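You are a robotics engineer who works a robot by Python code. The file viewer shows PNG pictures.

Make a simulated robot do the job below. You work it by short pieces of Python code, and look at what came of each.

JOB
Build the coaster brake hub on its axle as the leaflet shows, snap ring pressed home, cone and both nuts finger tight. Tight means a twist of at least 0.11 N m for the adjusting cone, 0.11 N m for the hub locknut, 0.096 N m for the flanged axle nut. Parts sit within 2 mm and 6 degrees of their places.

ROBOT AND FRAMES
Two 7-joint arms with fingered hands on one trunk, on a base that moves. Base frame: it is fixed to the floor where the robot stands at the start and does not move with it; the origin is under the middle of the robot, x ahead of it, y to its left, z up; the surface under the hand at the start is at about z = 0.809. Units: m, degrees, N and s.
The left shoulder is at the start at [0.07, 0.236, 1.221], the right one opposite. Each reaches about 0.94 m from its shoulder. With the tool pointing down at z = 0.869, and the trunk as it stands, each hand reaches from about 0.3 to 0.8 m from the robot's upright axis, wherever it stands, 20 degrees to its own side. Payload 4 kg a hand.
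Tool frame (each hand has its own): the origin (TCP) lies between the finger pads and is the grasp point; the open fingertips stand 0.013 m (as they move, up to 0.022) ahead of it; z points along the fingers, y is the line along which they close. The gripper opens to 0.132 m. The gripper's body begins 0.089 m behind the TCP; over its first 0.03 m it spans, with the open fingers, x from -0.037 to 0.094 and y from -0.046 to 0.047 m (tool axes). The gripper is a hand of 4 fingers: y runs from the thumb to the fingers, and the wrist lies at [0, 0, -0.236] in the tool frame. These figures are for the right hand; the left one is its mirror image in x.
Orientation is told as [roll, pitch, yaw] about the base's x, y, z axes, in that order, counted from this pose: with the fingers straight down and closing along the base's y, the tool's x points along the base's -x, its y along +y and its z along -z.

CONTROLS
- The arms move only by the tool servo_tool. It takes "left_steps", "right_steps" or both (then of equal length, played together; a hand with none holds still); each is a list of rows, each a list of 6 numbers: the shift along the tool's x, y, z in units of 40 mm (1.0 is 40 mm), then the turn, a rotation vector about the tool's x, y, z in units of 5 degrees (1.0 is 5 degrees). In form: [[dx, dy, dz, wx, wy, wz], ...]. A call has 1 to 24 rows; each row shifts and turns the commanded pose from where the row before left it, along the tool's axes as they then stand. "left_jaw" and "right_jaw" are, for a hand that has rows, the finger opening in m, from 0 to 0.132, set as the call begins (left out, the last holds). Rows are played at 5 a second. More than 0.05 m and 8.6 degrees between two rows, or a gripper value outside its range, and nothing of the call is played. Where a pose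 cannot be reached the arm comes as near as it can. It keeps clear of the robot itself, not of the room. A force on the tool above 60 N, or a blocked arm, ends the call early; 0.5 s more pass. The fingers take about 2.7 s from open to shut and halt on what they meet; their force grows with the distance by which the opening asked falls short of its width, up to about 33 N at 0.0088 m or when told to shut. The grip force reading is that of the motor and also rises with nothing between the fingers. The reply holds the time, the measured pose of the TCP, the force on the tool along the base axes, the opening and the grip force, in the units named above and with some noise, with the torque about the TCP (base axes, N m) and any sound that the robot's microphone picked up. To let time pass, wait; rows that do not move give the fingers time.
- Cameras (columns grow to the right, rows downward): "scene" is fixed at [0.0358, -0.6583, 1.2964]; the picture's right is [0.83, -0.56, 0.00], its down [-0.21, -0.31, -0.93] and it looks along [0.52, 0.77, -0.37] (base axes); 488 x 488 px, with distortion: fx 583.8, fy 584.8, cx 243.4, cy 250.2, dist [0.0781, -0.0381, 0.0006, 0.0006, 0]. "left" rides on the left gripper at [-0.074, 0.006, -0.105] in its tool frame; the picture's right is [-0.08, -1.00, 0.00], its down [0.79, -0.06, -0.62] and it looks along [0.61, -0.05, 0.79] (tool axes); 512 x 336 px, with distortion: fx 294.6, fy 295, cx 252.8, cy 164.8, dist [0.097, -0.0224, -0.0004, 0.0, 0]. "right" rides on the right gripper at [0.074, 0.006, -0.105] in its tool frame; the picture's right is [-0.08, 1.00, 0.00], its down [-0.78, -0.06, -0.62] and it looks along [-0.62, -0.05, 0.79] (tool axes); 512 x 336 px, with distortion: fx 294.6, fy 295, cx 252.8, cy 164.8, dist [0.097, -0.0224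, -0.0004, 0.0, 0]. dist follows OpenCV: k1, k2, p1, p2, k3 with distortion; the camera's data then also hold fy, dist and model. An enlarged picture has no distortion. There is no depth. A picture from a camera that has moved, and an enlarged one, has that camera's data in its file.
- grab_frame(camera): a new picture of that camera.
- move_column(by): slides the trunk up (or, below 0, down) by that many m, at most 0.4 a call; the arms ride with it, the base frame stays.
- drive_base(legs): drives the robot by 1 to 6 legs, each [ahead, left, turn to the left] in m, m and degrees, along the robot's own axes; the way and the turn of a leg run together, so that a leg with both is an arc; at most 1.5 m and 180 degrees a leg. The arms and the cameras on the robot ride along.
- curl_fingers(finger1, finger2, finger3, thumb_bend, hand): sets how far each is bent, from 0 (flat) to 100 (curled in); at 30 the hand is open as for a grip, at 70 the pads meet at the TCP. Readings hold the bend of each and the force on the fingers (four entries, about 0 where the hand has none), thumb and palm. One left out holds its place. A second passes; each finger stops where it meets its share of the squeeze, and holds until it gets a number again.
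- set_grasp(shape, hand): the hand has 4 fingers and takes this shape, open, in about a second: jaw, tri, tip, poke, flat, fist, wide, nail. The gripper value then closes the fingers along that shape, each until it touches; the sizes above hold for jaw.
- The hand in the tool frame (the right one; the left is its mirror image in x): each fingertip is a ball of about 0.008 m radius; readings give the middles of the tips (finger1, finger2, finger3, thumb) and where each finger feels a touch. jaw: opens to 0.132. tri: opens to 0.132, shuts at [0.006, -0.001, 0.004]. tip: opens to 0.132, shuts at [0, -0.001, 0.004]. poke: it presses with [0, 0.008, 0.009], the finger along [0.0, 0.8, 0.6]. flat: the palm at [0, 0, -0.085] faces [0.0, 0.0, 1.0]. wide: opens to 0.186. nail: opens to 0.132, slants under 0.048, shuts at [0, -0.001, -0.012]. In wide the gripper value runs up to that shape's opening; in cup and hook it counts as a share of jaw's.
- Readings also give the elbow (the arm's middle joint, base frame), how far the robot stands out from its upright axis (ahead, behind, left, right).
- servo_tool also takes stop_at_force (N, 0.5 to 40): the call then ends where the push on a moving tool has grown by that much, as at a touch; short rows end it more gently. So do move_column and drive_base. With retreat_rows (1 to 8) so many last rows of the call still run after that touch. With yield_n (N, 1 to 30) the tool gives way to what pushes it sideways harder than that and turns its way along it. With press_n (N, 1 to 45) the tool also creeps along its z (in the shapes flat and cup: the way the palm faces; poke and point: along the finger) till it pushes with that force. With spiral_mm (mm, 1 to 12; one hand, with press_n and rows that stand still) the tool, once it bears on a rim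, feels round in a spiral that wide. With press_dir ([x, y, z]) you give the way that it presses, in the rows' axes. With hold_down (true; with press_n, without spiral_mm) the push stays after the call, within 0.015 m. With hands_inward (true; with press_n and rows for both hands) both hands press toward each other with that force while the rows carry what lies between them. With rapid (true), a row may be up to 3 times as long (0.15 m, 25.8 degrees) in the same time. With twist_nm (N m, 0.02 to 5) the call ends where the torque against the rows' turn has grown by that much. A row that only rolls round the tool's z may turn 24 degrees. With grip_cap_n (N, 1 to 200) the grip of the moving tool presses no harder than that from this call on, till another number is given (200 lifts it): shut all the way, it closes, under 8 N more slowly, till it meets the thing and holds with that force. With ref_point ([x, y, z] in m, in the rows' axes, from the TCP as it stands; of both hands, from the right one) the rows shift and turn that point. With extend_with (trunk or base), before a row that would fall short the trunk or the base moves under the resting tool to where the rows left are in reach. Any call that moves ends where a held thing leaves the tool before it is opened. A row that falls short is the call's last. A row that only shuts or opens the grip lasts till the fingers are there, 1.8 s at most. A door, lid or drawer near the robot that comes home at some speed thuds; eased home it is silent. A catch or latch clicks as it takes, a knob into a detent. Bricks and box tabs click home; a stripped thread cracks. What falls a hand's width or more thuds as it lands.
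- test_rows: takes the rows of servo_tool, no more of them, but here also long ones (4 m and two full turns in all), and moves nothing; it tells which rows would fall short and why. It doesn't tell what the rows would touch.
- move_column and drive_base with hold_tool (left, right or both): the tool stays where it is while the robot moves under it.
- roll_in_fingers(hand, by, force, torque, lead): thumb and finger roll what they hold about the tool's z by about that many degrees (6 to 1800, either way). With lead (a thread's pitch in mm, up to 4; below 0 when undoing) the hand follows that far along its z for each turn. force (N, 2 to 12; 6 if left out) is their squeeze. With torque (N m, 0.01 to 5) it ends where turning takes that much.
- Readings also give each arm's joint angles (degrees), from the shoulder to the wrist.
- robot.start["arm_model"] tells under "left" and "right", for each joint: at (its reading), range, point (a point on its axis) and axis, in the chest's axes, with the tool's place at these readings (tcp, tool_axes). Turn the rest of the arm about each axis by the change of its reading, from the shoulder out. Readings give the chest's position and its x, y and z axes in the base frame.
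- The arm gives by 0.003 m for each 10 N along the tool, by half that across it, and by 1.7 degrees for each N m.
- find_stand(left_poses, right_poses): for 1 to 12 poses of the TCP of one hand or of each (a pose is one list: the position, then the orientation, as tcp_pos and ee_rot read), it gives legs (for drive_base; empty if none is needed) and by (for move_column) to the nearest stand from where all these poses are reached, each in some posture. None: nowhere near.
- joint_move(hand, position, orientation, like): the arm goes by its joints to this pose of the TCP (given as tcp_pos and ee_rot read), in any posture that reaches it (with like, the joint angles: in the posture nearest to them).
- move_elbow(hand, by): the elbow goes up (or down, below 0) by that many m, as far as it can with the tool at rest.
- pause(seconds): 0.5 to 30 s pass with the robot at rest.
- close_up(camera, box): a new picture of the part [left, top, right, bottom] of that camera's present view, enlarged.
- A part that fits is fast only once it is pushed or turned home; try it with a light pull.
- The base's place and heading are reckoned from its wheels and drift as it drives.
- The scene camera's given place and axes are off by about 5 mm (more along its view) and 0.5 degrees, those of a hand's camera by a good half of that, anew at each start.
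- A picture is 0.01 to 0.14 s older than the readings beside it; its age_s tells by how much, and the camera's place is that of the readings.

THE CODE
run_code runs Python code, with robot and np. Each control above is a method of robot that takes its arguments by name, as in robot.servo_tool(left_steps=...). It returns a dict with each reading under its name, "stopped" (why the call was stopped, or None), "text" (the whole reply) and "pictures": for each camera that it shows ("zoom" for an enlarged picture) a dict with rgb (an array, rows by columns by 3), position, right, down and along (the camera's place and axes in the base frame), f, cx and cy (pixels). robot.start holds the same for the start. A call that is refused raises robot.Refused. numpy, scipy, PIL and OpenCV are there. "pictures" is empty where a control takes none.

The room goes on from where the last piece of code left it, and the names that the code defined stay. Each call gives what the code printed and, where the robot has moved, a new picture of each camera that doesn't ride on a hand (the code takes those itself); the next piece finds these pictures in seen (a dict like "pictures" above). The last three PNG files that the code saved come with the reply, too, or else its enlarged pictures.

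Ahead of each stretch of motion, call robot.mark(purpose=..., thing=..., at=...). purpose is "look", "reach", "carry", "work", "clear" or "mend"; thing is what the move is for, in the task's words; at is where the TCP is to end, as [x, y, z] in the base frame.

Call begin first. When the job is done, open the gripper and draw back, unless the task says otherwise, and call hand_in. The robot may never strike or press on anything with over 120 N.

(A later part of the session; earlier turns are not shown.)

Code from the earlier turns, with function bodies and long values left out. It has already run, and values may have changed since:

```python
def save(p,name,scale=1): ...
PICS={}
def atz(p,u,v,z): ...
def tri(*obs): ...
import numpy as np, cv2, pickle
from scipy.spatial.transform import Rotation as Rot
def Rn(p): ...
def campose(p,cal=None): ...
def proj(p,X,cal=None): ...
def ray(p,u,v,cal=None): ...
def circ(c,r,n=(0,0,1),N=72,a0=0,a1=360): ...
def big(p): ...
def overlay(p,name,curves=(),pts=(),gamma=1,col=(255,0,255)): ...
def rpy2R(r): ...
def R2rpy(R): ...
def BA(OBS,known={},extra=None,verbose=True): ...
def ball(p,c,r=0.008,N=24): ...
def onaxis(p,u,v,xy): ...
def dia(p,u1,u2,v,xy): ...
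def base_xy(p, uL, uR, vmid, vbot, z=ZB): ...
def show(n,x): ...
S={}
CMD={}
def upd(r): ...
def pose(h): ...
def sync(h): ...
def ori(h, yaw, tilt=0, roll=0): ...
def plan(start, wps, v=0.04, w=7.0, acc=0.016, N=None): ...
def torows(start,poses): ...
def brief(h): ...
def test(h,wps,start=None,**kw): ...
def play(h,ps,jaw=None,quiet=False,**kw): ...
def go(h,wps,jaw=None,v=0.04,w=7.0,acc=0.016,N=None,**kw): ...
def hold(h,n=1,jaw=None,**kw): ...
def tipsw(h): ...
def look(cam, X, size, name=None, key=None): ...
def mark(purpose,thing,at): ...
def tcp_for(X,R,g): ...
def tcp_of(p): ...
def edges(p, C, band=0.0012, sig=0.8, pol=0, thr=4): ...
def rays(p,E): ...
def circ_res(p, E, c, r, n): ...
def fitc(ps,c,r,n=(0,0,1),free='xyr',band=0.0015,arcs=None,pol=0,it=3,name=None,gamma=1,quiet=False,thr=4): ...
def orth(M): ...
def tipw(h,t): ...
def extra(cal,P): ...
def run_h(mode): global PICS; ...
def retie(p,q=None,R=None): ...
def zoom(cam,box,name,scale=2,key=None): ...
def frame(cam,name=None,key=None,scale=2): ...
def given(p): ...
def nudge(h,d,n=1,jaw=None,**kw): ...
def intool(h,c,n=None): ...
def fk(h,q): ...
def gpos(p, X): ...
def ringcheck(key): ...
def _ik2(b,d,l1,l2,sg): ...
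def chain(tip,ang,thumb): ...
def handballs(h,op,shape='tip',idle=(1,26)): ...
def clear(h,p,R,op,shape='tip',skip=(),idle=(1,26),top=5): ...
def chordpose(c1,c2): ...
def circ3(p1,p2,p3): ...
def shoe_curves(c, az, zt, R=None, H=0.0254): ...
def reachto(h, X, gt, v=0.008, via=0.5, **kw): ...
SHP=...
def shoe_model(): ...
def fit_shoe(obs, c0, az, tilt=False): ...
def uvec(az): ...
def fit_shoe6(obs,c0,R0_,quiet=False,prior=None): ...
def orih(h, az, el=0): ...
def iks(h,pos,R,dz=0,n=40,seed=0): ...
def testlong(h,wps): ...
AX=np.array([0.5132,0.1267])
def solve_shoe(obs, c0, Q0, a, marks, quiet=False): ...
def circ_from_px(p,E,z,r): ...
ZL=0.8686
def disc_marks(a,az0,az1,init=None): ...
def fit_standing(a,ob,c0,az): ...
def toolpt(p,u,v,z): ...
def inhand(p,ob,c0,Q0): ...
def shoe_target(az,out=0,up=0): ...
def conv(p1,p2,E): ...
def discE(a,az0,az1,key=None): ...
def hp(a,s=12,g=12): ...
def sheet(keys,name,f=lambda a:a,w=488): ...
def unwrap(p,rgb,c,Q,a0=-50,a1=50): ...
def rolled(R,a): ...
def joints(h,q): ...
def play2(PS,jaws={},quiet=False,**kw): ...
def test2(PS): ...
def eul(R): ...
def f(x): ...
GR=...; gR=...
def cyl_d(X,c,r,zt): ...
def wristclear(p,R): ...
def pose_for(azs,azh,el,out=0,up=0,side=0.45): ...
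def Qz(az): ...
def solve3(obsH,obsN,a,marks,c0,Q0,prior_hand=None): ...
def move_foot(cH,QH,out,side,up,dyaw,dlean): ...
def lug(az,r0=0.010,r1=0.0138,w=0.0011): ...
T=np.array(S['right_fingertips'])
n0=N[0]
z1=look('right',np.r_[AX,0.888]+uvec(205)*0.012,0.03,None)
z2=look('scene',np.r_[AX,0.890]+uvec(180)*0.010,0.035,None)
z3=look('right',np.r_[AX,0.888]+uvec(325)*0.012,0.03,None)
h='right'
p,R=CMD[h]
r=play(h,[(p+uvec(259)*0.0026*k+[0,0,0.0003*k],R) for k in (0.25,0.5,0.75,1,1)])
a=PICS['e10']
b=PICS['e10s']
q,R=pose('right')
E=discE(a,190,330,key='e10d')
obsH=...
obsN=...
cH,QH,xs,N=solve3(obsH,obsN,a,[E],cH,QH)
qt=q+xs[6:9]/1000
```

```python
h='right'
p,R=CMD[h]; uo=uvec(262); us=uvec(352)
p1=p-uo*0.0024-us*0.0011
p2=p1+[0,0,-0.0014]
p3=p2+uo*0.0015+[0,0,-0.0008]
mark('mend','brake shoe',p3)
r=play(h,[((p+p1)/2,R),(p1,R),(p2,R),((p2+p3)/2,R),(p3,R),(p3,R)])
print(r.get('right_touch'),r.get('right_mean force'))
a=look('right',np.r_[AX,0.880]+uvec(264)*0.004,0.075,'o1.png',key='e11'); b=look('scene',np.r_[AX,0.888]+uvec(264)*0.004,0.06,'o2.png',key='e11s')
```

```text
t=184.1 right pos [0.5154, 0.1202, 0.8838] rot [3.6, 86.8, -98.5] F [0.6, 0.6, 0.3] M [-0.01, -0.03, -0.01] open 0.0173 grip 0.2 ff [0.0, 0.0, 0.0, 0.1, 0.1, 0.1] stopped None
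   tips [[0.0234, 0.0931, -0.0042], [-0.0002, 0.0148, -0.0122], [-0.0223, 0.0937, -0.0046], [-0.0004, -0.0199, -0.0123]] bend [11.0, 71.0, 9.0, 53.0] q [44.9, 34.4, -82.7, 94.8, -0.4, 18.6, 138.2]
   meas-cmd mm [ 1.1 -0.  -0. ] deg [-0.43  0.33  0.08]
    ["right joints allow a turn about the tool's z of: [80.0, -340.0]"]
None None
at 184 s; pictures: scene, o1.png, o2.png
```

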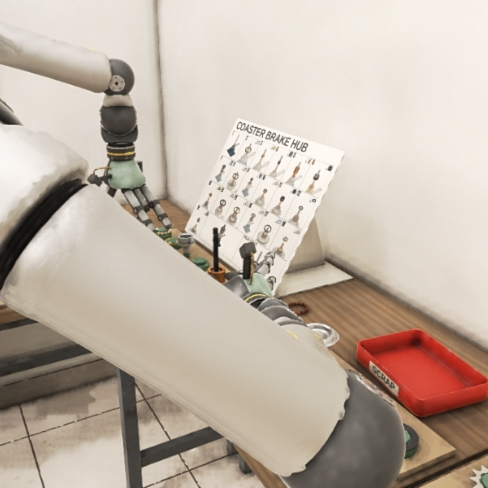

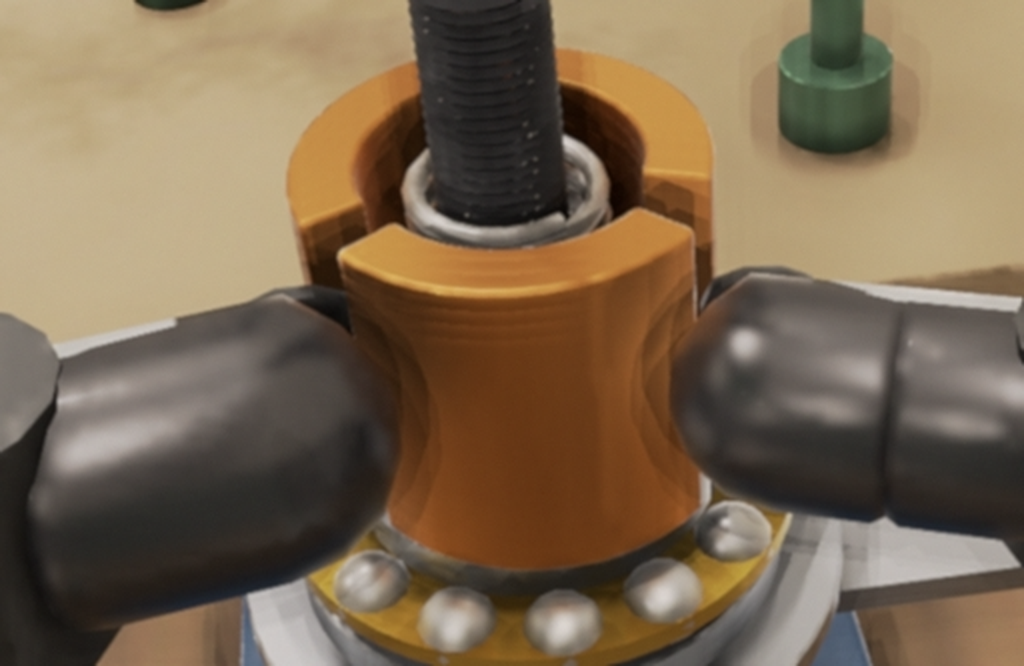

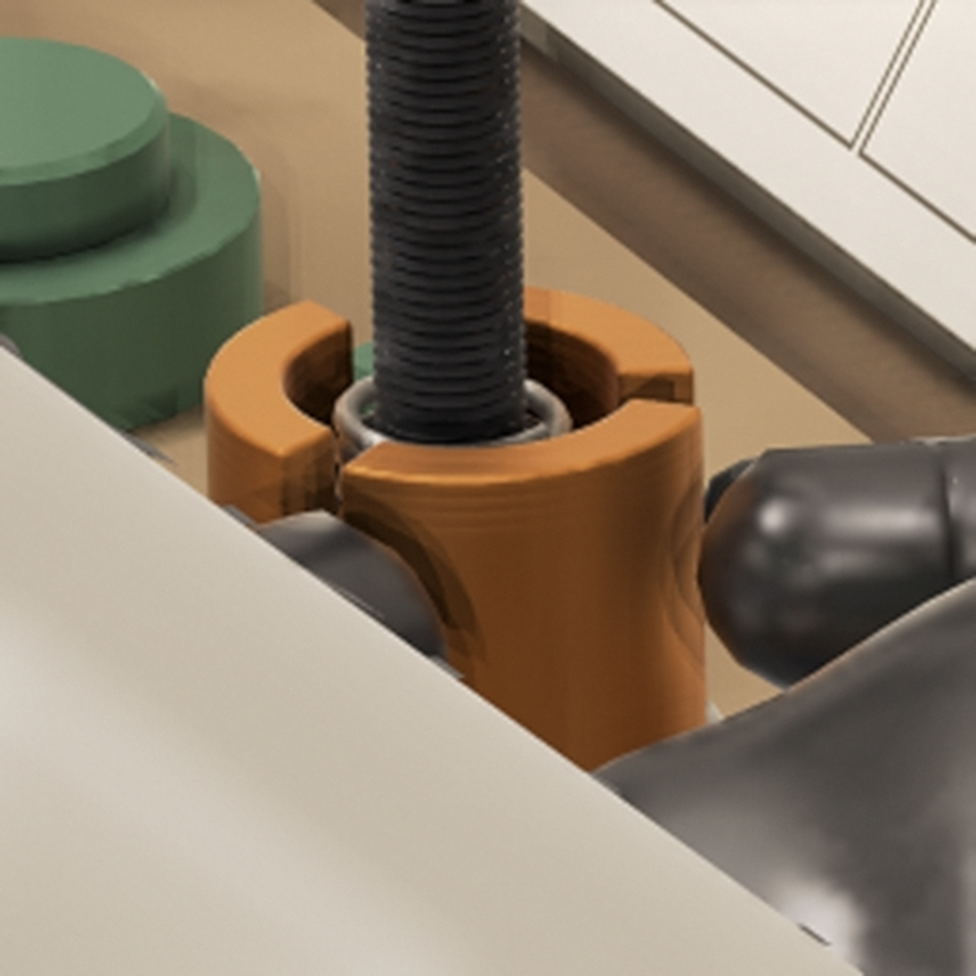

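```python
a=PICS['e11'];b=PICS['e11s']
q,R=pose('right')
E=discE(a,190,330,key='e11d')
obsH=[(a,'oR',339,256),(a,'iR',393,223),(a,'iL',638,207),(a,'oL',692,229),(a,'oLb',702,508),(a,'oRb',390,521),(b,'oR',340,470),(b,'iR',382,442),(b,'iL',632,398),(b,'oL',699,410)]
obsN=[(0,a,'oL',300,226),(0,a,'iL',362,202),(1,a,'oR',710,178),(1,a,'iR',644,172),(0,b,'oL',280,456),(0,b,'iL',333,430),(0,b,'oR',304,300),(0,b,'iR',350,320),(1,b,'oR',690,376),(1,b,'iR',618,373)]
cH,QH,xs,N=solve3(obsH,obsN,a,[E],cH,QH)
for p_,nm in ((a,'o1.png'),(b,'o2.png')):
    overlay(p_,nm,[cH+m@QH.T for m in shoe_model()]+[n[0]+m@n[1].T for n in N for m in shoe_model()[:2]]+[circ(np.r_[AX,0.8563],0.0248)])
qt=q+xs[6:9]/1000
for k in ('oR','oL'):
    A_=R.T@(cH+QH@SHP[k]-qt); B_=R.T@(cH+QH@SHP[k+'b']-qt)
    print(k,[ (A_+(B_-A_)*(x-A_[0])/(B_[0]-A_[0])).round(4).tolist() for x in (0,)])
for k in ('iRb','iLb','oRb','oLb','oR','oL','om'):
    X=cH+QH@SHP[k]; print(k,'r',np.linalg.norm(X[:2]-AX).round(4),'az',np.degrees(np.arctan2(*(X[:2]-AX)[::-1])).round(1)%360,'up',(X[2]-ZL).round(4))
print(qt,(cH[:2]-AX)*1000)
```

```text
circle [0.5135 0.1247 0.8563] dia 49.60 n [0. 0. 1.] pts 47 inl 39 med 0.03
held: az 256.9 top [-0.011  0.007  1.   ] foot out 1.34 side 0.50 up 0.42
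hand err [-0.4  2.1  0.1] nb [ -0.4   0.5 145.2   0.1  -0.2  23.2   0.4] res 0.37
oR [[0.0, -0.013, -0.0059]]
oL [[0.0, 0.0099, -0.0063]]
iRb r 0.0099 az 215.8 up 0.0003
iLb r 0.0121 az 308.8 up 0.0005
oRb r 0.0142 az 212.5 up 0.0003
oLb r 0.0164 az 308.8 up 0.0006
oR r 0.0143 az 211.3 up 0.0257
oL r 0.0161 az 308.4 up 0.026
om r 0.0156 az 261.3 up 0.0259
[0.515  0.1223 0.8839] [ 0.9199 -1.3437]
at 184 s; pictures: o1.png, o2.png
```

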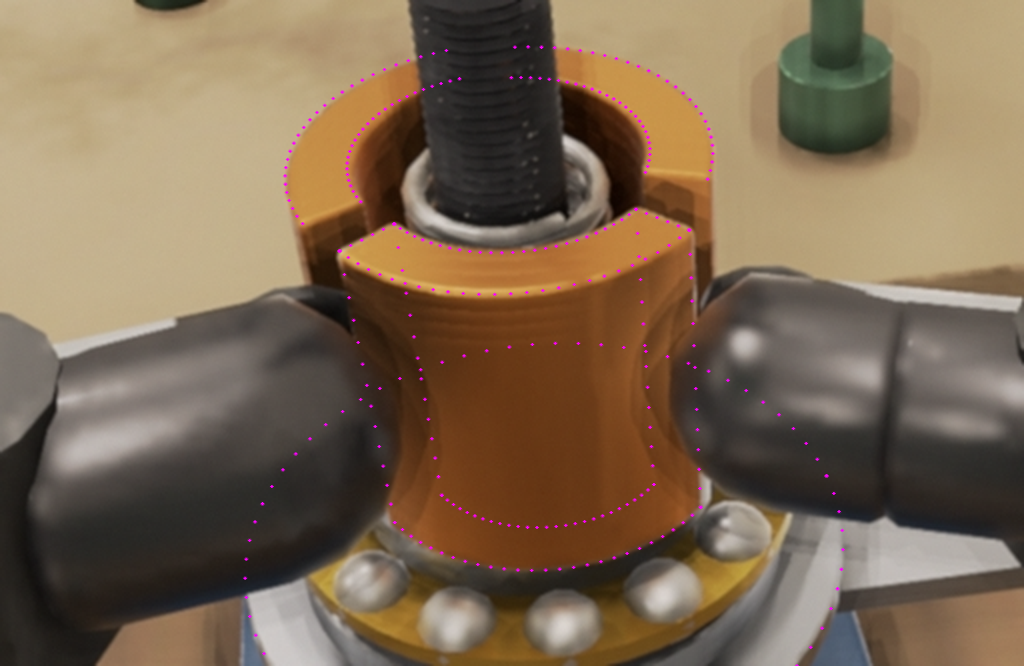

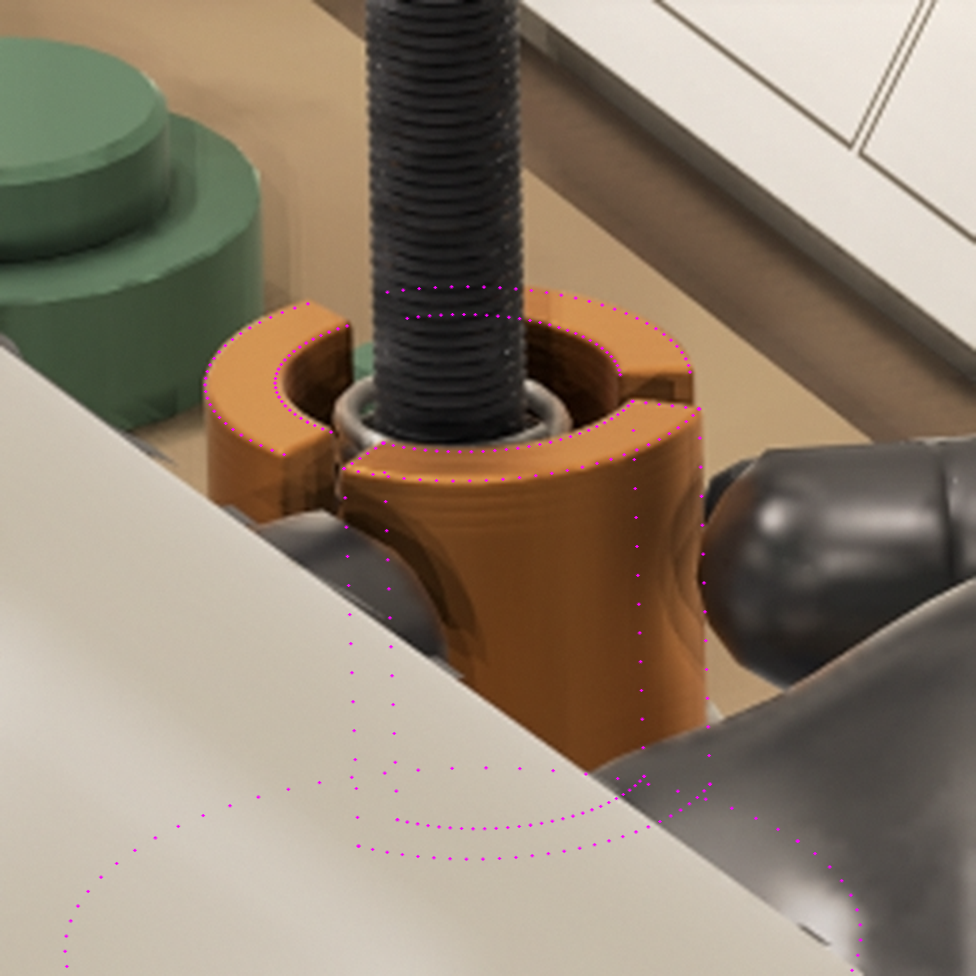

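```python
h='right'
pc,Rc=CMD[h]; q,R=pose(h); qt=q+xs[6:9]/1000; off=pc-qt
print('axle in tool',R.T@(np.r_[AX,qt[2]]-qt))
dR=Rot.from_rotvec(np.radians(-3.0)*np.cross([0,0,1],uvec(258))).as_matrix()
Rn_=dR@R; print('el',np.degrees(np.arcsin(-Rn_[2,2])))
def at_tool(y0,z0,hh):
    # TCP such that the axle's point at height hh over the ledge has the tool coordinates (0,y0,z0)
    return np.r_[AX,ZL+hh]-Rn_@np.array([0,y0,z0])
T1=qt-R[:,2]*0.0075
T2=at_tool(0.0055,0.0125,0.008); T3=at_tool(0.0071,0.0078,0.008)
for T in (T2,T3): print(T.round(4),[(float(a),b,c) for a,b,c in wristclear(T,Rn_)])
mark('mend','brake shoe',T3)
r=hold(h,1,jaw=0.024)
print(S['right_fingertips'])
r=go(h,[(T1+off,Rc,0.003),(T2+off,dR@Rc)],v=0.004,w=1.5)
a=look('right',np.r_[AX,0.880]+uvec(264)*0.004,0.075,'o1.png',key='e12'); b=look('scene',np.r_[AX,0.888]+uvec(264)*0.004,0.06,'o2.png',key='e12s')
```

```text
axle in tool [ 0.0002 -0.0027  0.004 ]
el 6.1936738610497555
[0.5052 0.1157 0.8779] [(4.2, 'box', 'bw'), (11.7, 'box', 'sprocket')]
[0.5046 0.1206 0.8774] [(2.9, 'box', 'bw'), (8.8, 'box', 'bw')]
t=185.2 right pos [0.5156, 0.1201, 0.8838] rot [3.8, 86.8, -98.4] F [-0.8, 0.9, 0.8] M [0.0, 0.0, -0.01] open 0.0244 grip 0.0 ff [0.1, 0.0, 0.0, 0.1, 0.1, 0.1] stopped None
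   tips [[0.0233, 0.0985, -0.0087], [-0.0002, 0.0199, -0.0108], [-0.0229, 0.0981, -0.0084], [0.0001, -0.0224, -0.0135]] bend [4.0, 68.0, 4.0, 51.0] q [44.9, 34.4, -82.7, 94.8, -0.4, 18.6, 138.2]
   meas-cmd mm [ 1.3 -0.1 -0. ] deg [-0.43  0.32 -0.02]
    ["right joints allow a turn about the tool's z of: [80.0, -340.0]"]
[[0.0233, 0.0985, -0.0087], [-0.0002, 0.0199, -0.0108], [-0.0229, 0.0981, -0.0084], [0.0001, -0.0224, -0.0135]]
t=186.6 right pos [0.5055, 0.1151, 0.8793] rot [3.7, 84.2, -98.3] F [-0.3, -0.7, 0.2] M [-0.03, 0.01, 0.02] open 0.0245 grip 0.1 ff [0.0, 0.0, 0.0, 0.0, 0.1, 0.0] stopped None
   tips [[0.0229, 0.0947, -0.0059], [-0.0002, 0.0199, -0.0108], [-0.0228, 0.1026, -0.0128], [0.0001, -0.0224, -0.0135]] bend [7.0, 68.0, 1.0, 51.0] q [45.1, 36.1, -83.2, 97.7, -1.9, 15.6, 137.9]
   meas-cmd mm [1.  1.4 1.4] deg [-0.07  0.09  0.17]
    ["right joints allow a turn about the tool's z of: [70.0, -340.0]"]
at 187 s; pictures: scene, o1.png, o2.png
```

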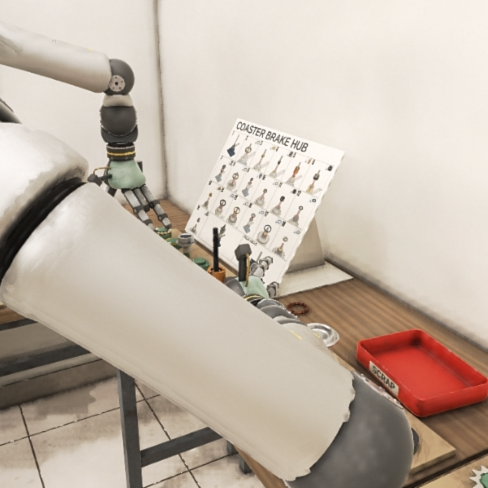

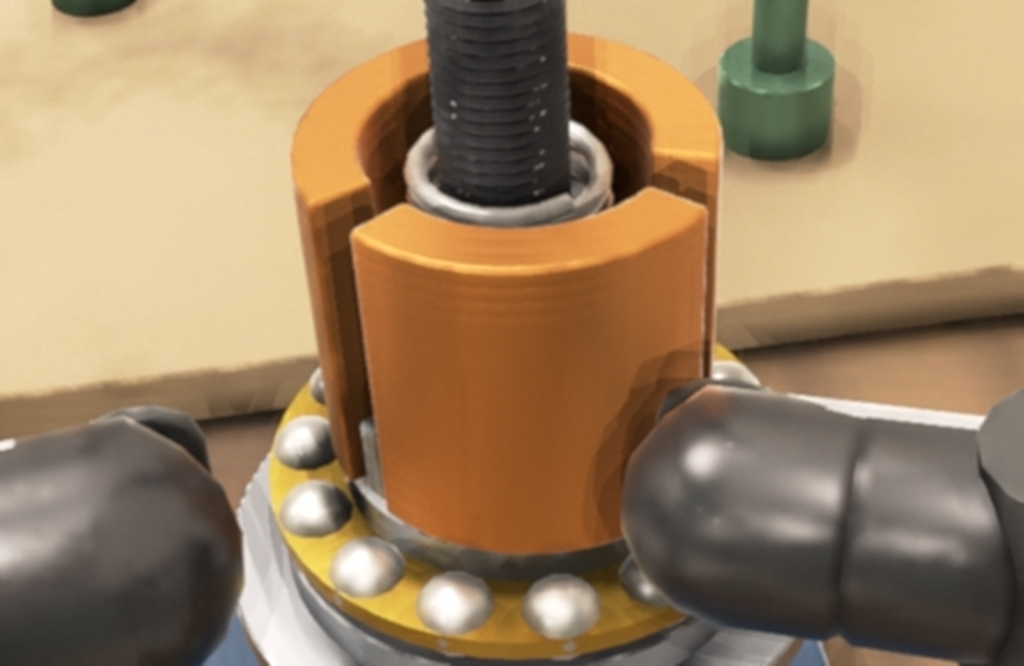

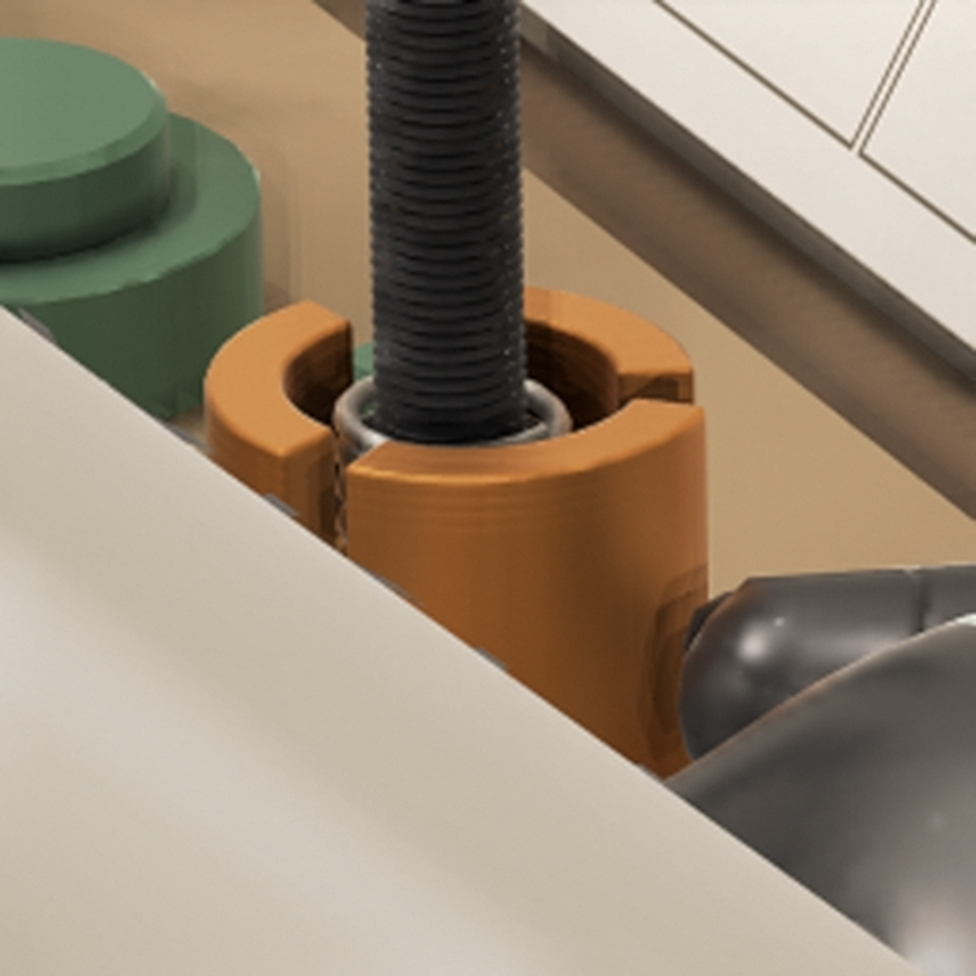

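```python
h='right'
a=PICS['e12']; E=discE(a,190,280,key='e12d')
pc,Rc=CMD[h]
d=(T3-T2); d[2]=0
dR2=Rot.from_rotvec(np.radians(-1.0)*np.cross([0,0,1],uvec(258))).as_matrix()
r=play(h,[(pc+d*k,dR2@Rc) for k in (0.3,0.55,0.75,0.9,0.97,0.97,0.97)],stop_at_force=2.5)
print(r.get('right_touch'),r.get('right_mean force'))
a=look('right',np.r_[AX,0.880]+uvec(264)*0.004,0.075,'o1.png',key='e13'); b=look('scene',np.r_[AX,0.888]+uvec(264)*0.004,0.06,'o2.png',key='e13s')
```

```text
circle [0.5136 0.126  0.8563] dia 49.60 n [0. 0. 1.] pts 31 inl 27 med 0.03
t=188.2 right pos [0.5054, 0.1184, 0.8777] rot [3.8, 83.1, -98.3] F [1.0, -1.6, 0.4] M [0.0, 0.01, -0.02] open 0.0252 grip 0.1 ff [0.1, 1.0, 0.0, 0.0, 0.1, 0.0] stopped None
   tips [[0.0229, 0.0947, -0.0059], [-0.0002, 0.0199, -0.0108], [-0.0228, 0.1026, -0.0128], [0.0001, -0.0224, -0.0135]] bend [7.0, 68.0, 1.0, 51.0] q [45.6, 35.7, -83.3, 98.0, -2.8, 14.2, 138.0]
   meas-cmd mm [ 1.4 -0.  -0.2] deg [-0.18  0.03  0.07]
    ["right joints allow a turn about the tool's z of: [70.0, -340.0]"]
[None, [0.0032, 0.0149, -0.0039], None, None] [0.6, -0.91, 0.4]
at 188 s; pictures: scene, o1.png, o2.png
```

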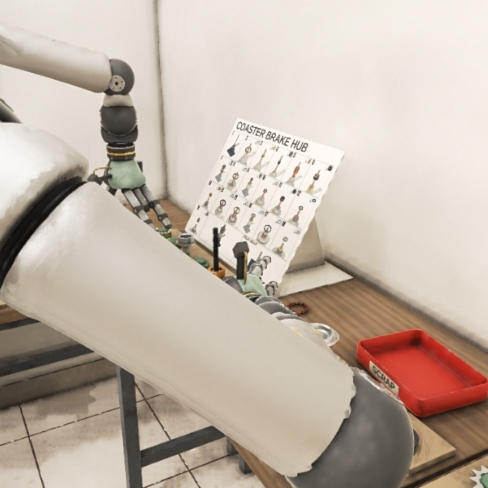

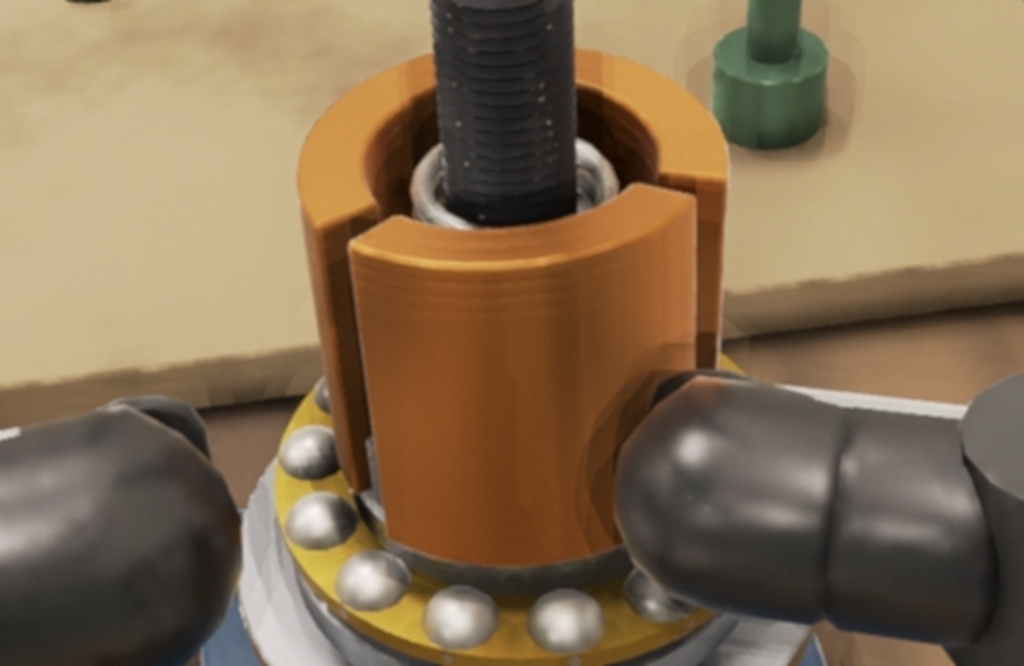

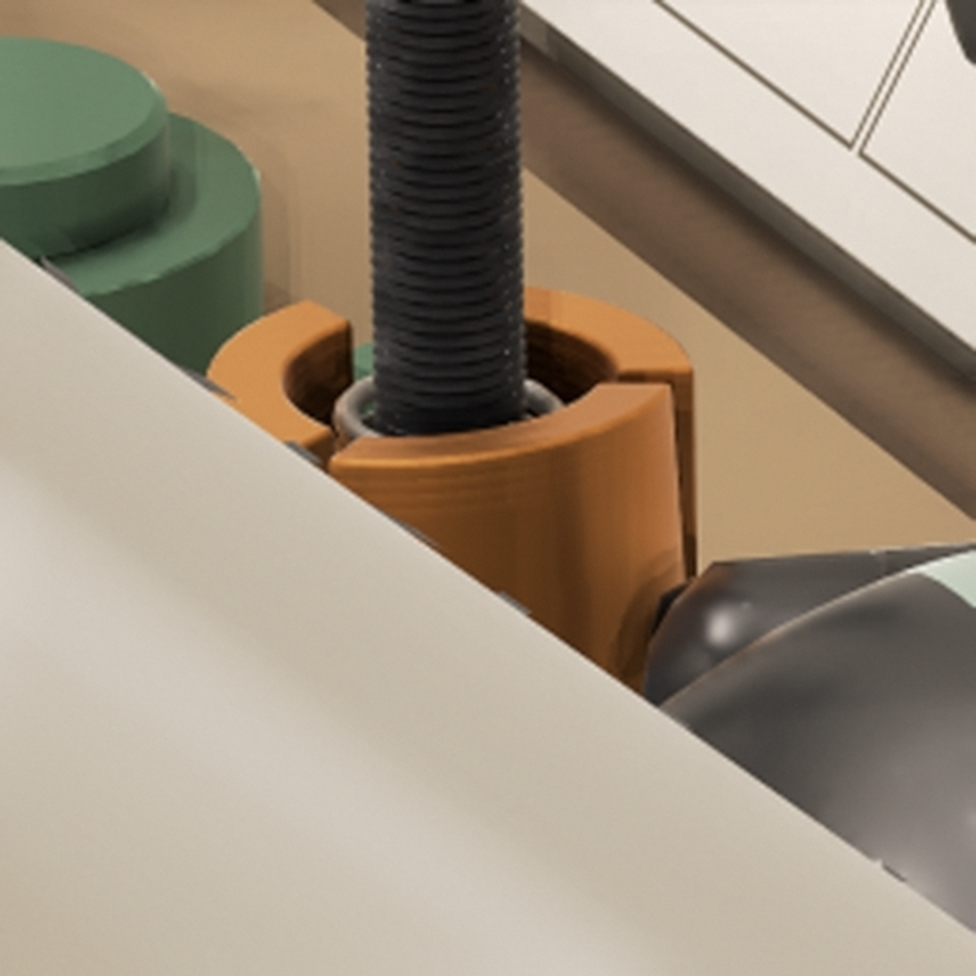

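```python
a=PICS['e13'];b=PICS['e13s']
q,R=pose('right')
E=discE(a,190,280,key='e13d')
obsH=[(a,'oR',349,245),(a,'iR',397,214),(a,'iL',634,183),(a,'oL',696,196),(a,'oRb',387,541),(b,'oR',329,462),(b,'iR',365,438),(b,'iL',603,382),(b,'oL',670,384)]
obsN=[(0,a,'oL',316,229),(0,a,'iL',376,205),(1,a,'oR',725,180),(1,a,'iR',659,174),(0,b,'iL',333,430),(0,b,'oR',304,300),(0,b,'iR',350,320),(1,b,'oR',690,376),(1,b,'iR',618,373)]
cH,QH,xs,N=solve3(obsH,obsN,a,[E],cH,QH)
for p_,nm in ((a,'o1.png'),(b,'o2.png')):
    overlay(p_,nm,[cH+m@QH.T for m in shoe_model()]+[n[0]+m@n[1].T for n in N for m in shoe_model()[:2]]+[circ(np.r_[AX,0.8563],0.0248)])
qt=q+xs[6:9]/1000
for k in ('iRb','iLb','oRb','oLb','omb','oR','oL','om'):
    X=cH+QH@SHP[k]; print(k,'r',np.linalg.norm(X[:2]-AX).round(4),'az',np.degrees(np.arctan2(*(X[:2]-AX)[::-1])).round(1)%360,'up',(X[2]-ZL).round(4))
print(qt,(qt+R@[0.0032,0.0149,-0.0039])[2]-ZL)
```

```text
circle [0.5135 0.1246 0.8563] dia 49.60 n [0. 0. 1.] pts 31 inl 25 med 0.05
held: az 264.1 top [0.002 0.116 0.993] foot out 2.45 side -0.41 up 0.87
hand err [-0.4  2.1  0.1] nb [ -0.6   0.1 145.9  -0.1  -0.6  22.6   0.6] res 0.31
iRb r 0.0121 az 220.3 up 0.0008
iLb r 0.0116 az 305.5 up 0.0009
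oRb r 0.0164 az 218.1 up 0.0011
oLb r 0.0159 az 308.4 up 0.0013
omb r 0.0169 az 262.9 up 0.0018
oR r 0.0147 az 209.2 up 0.0263
oL r 0.0137 az 316.3 up 0.0265
om r 0.014 az 261.7 up 0.027
[0.505  0.1205 0.8778] 0.01300699015265605
at 188 s; pictures: o1.png, o2.png
```

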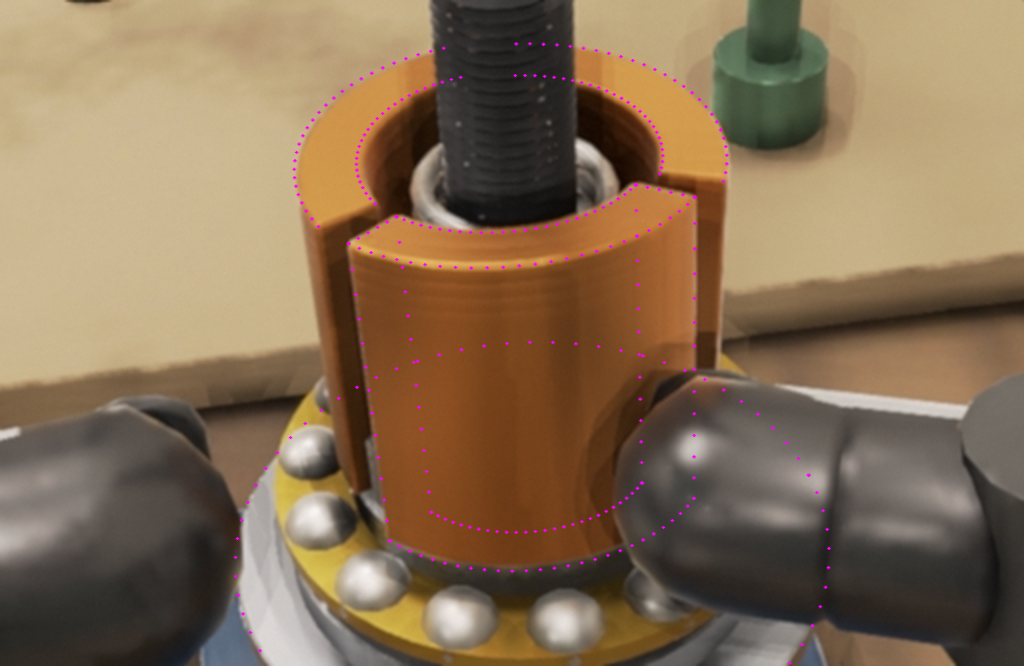

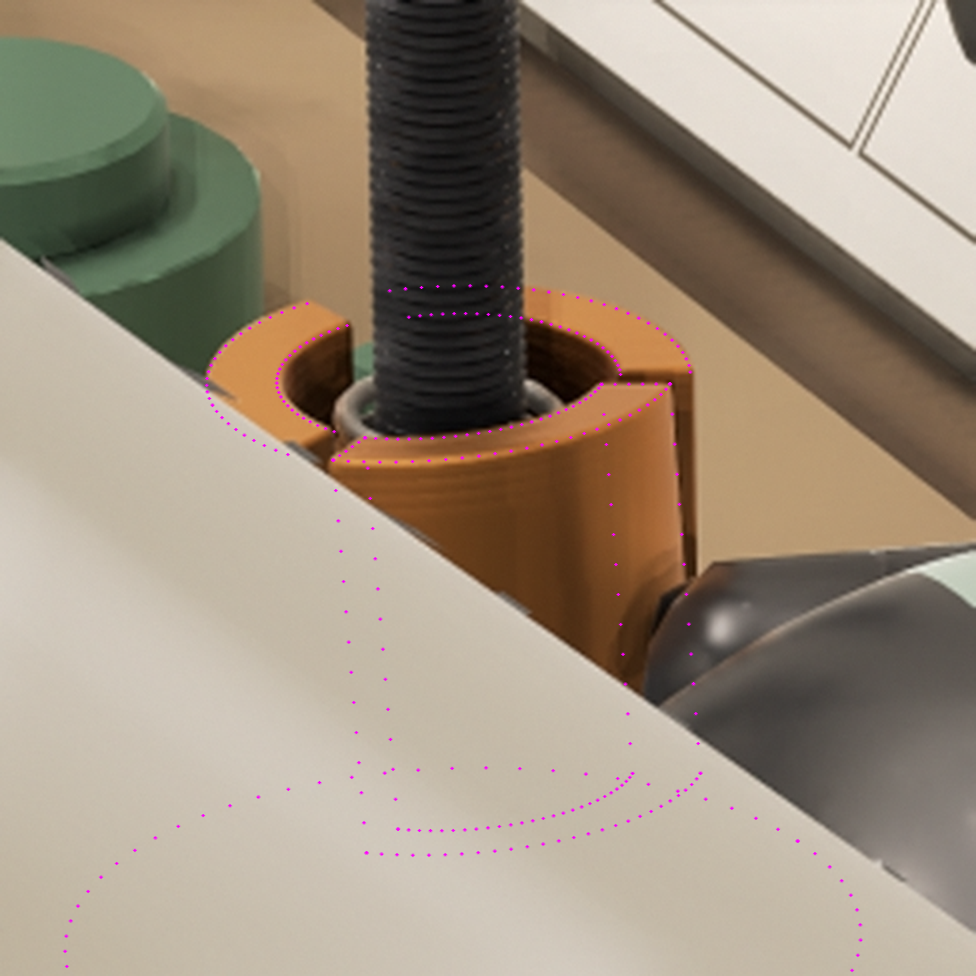

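```python
h='right'
pc,Rc=CMD[h]; g=np.array([0.0032,0.0149,-0.0039]); X=pc+Rc@g
ps=[]
for k,kin in ((0.25,0),(0.5,0),(0.75,0.2),(1,0.6),(1,1),(1,1),(1,1)):
    Rk=Rot.from_rotvec(np.radians(-2.4*k)*np.cross([0,0,1],uvec(258))).as_matrix()@Rc
    ps.append((X+[0,0,-0.0045*k]-uvec(275)*0.0005*kin-Rk@g,Rk))
print([(float(a),b,c) for a,b,c in wristclear(ps[-1][0]+(qt-pc),ps[-1][1])])
r=play(h,ps,stop_at_force=4)
print(r.get('right_touch'),r.get('right_mean force'))
a=look('right',np.r_[AX,0.880]+uvec(264)*0.004,0.075,'o1.png',key='e14'); b=look('scene',np.r_[AX,0.888]+uvec(264)*0.004,0.06,'o2.png',key='e14s')
```

```text
[(4.3, 'box', 'bw'), (11.4, 'box', 'bw')]
t=189.8 right pos [0.5034, 0.1174, 0.8736] rot [0.4, 80.8, -101.9] F [-0.1, -1.9, -0.2] M [0.01, 0.0, -0.01] open 0.0248 grip 0.0 ff [0.0, 2.4, 0.0, 0.0, 0.0, 0.1] stopped None
   tips [[0.0229, 0.0947, -0.0059], [-0.0003, 0.02, -0.0103], [-0.0228, 0.1026, -0.0128], [0.0001, -0.0224, -0.0135]] bend [7.0, 68.0, 1.0, 51.0] q [46.5, 36.0, -83.4, 98.9, -4.5, 11.8, 138.8]
   meas-cmd mm [-0.5 -1.4  0.4] deg [-0.02  0.4  -0.17]
    ["right joints allow a turn about the tool's z of: [70.0, -340.0]"]
[None, [0.0034, 0.0157, -0.0026], None, None] [0.53, -2.08, 0.2]
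at 190 s; pictures: scene, o1.png, o2.png
```

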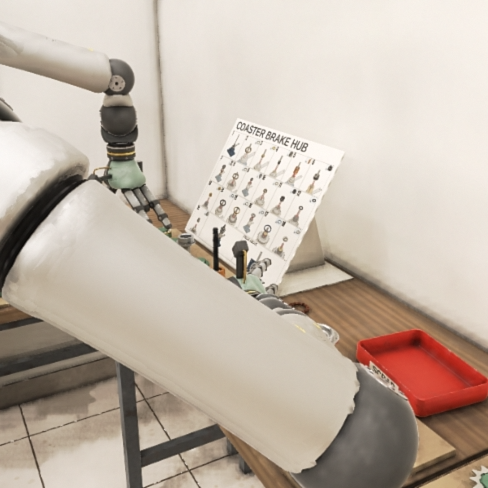

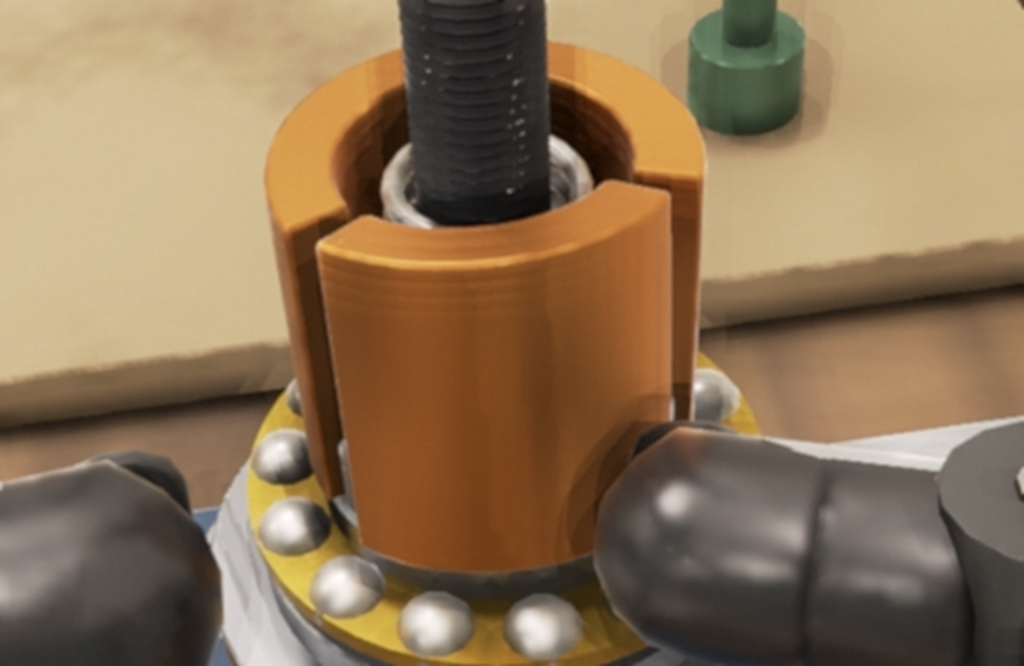

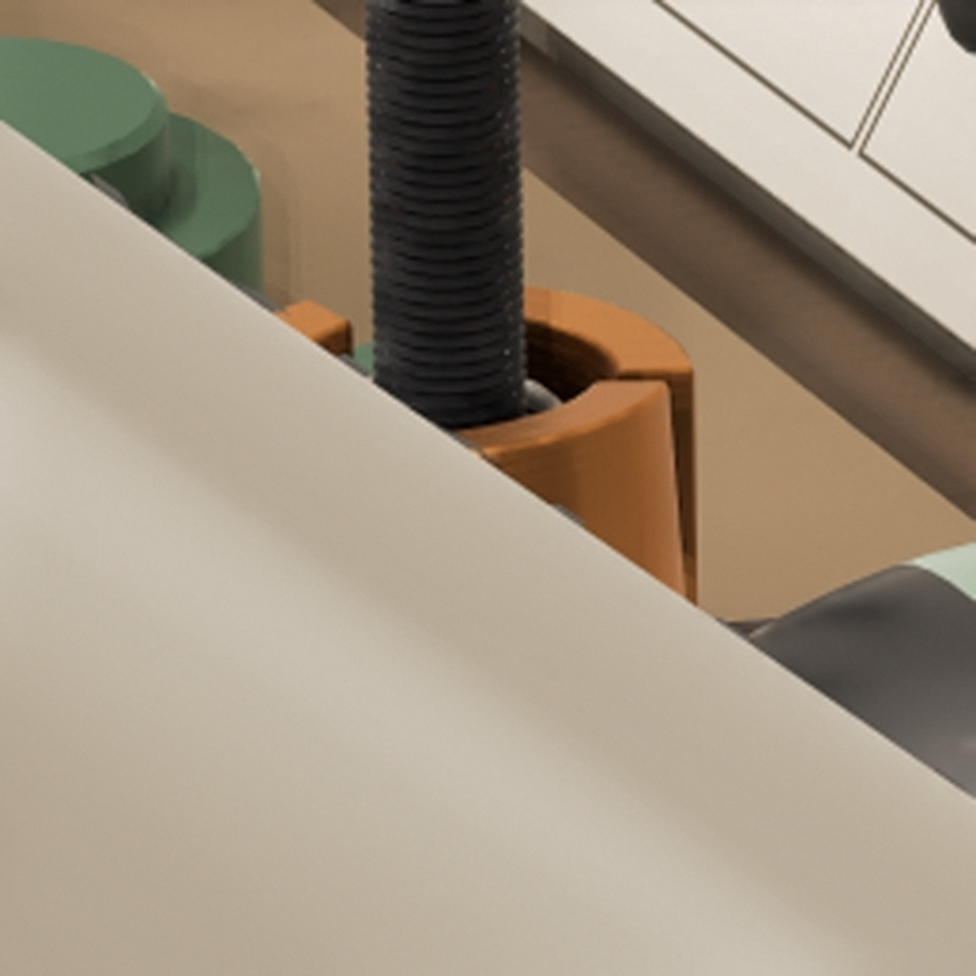

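```python
a=PICS['e14'];b=PICS['e14s']
q,R=pose('right')
E=discE(a,190,250,key='e14d')
obsH=[(a,'oR',316,247),(a,'iR',362,214),(a,'iL',606,180),(a,'oL',670,192),(a,'oRb',360,545),(b,'iL',599,379),(b,'oL',665,381)]
obsN=[(0,a,'oL',284,232),(0,a,'iL',345,207),(1,a,'oR',701,180),(1,a,'iR',634,173),(0,b,'oR',304,300),(0,b,'iR',350,320),(1,b,'oR',690,376),(1,b,'iR',618,373)]
cH,QH,xs,N=solve3(obsH,obsN,a,[E],cH,QH)
for p_,nm in ((a,'o1.png'),(b,'o2.png')):
    overlay(p_,nm,[cH+m@QH.T for m in shoe_model()]+[n[0]+m@n[1].T for n in N for m in shoe_model()]+[circ(np.r_[AX,0.8563],0.0248)]+lug(204.5)+lug(324.5))
qt=q+xs[6:9]/1000
for k in ('iRb','iLb','oRb','oLb','omb','oR','oL','om'):
    X=cH+QH@SHP[k]; print(k,'r',np.linalg.norm(X[:2]-AX).round(4),'az',np.degrees(np.arctan2(*(X[:2]-AX)[::-1])).round(1)%360,'up',(X[2]-ZL).round(4))
X=qt+R@[0.0034,0.0157,-0.0030]; print(qt,X[2]-ZL,np.linalg.norm(X[:2]-AX),np.degrees(np.arctan2(*(X[:2]-AX)[::-1])))
z1=look('right',np.r_[AX,0.873]+uvec(225)*0.013,0.028,None); overlay(z1,'o3.png',[],gamma=0.6)
```

```text
circle [0.5161 0.1251 0.8563] dia 49.60 n [0. 0. 1.] pts 14 inl 10 med 0.06
held: az 264.9 top [0.005 0.099 0.995] foot out 6.79 side -3.17 up 3.60
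hand err [-1.2 -1.6  2. ] nb [ -3.4  -4.3 144.9  -2.7  -4.3  19.3   2.9] res 1.45
iRb r 0.0173 az 224.0 up 0.0036
iLb r 0.0139 az 285.0 up 0.0036
oRb r 0.0215 az 221.8 up 0.0038
oLb r 0.0177 az 292.4 up 0.0039
omb r 0.0215 az 256.1 up 0.0044
oR r 0.0198 az 216.5 up 0.0291
oL r 0.0154 az 296.4 up 0.0292
om r 0.019 az 254.7 up 0.0297
[0.5022 0.1158 0.8756] 0.010847056113716058 0.017007048609266086 -77.16420714491196
at 190 s; pictures: o1.png, o2.png, o3.png
```

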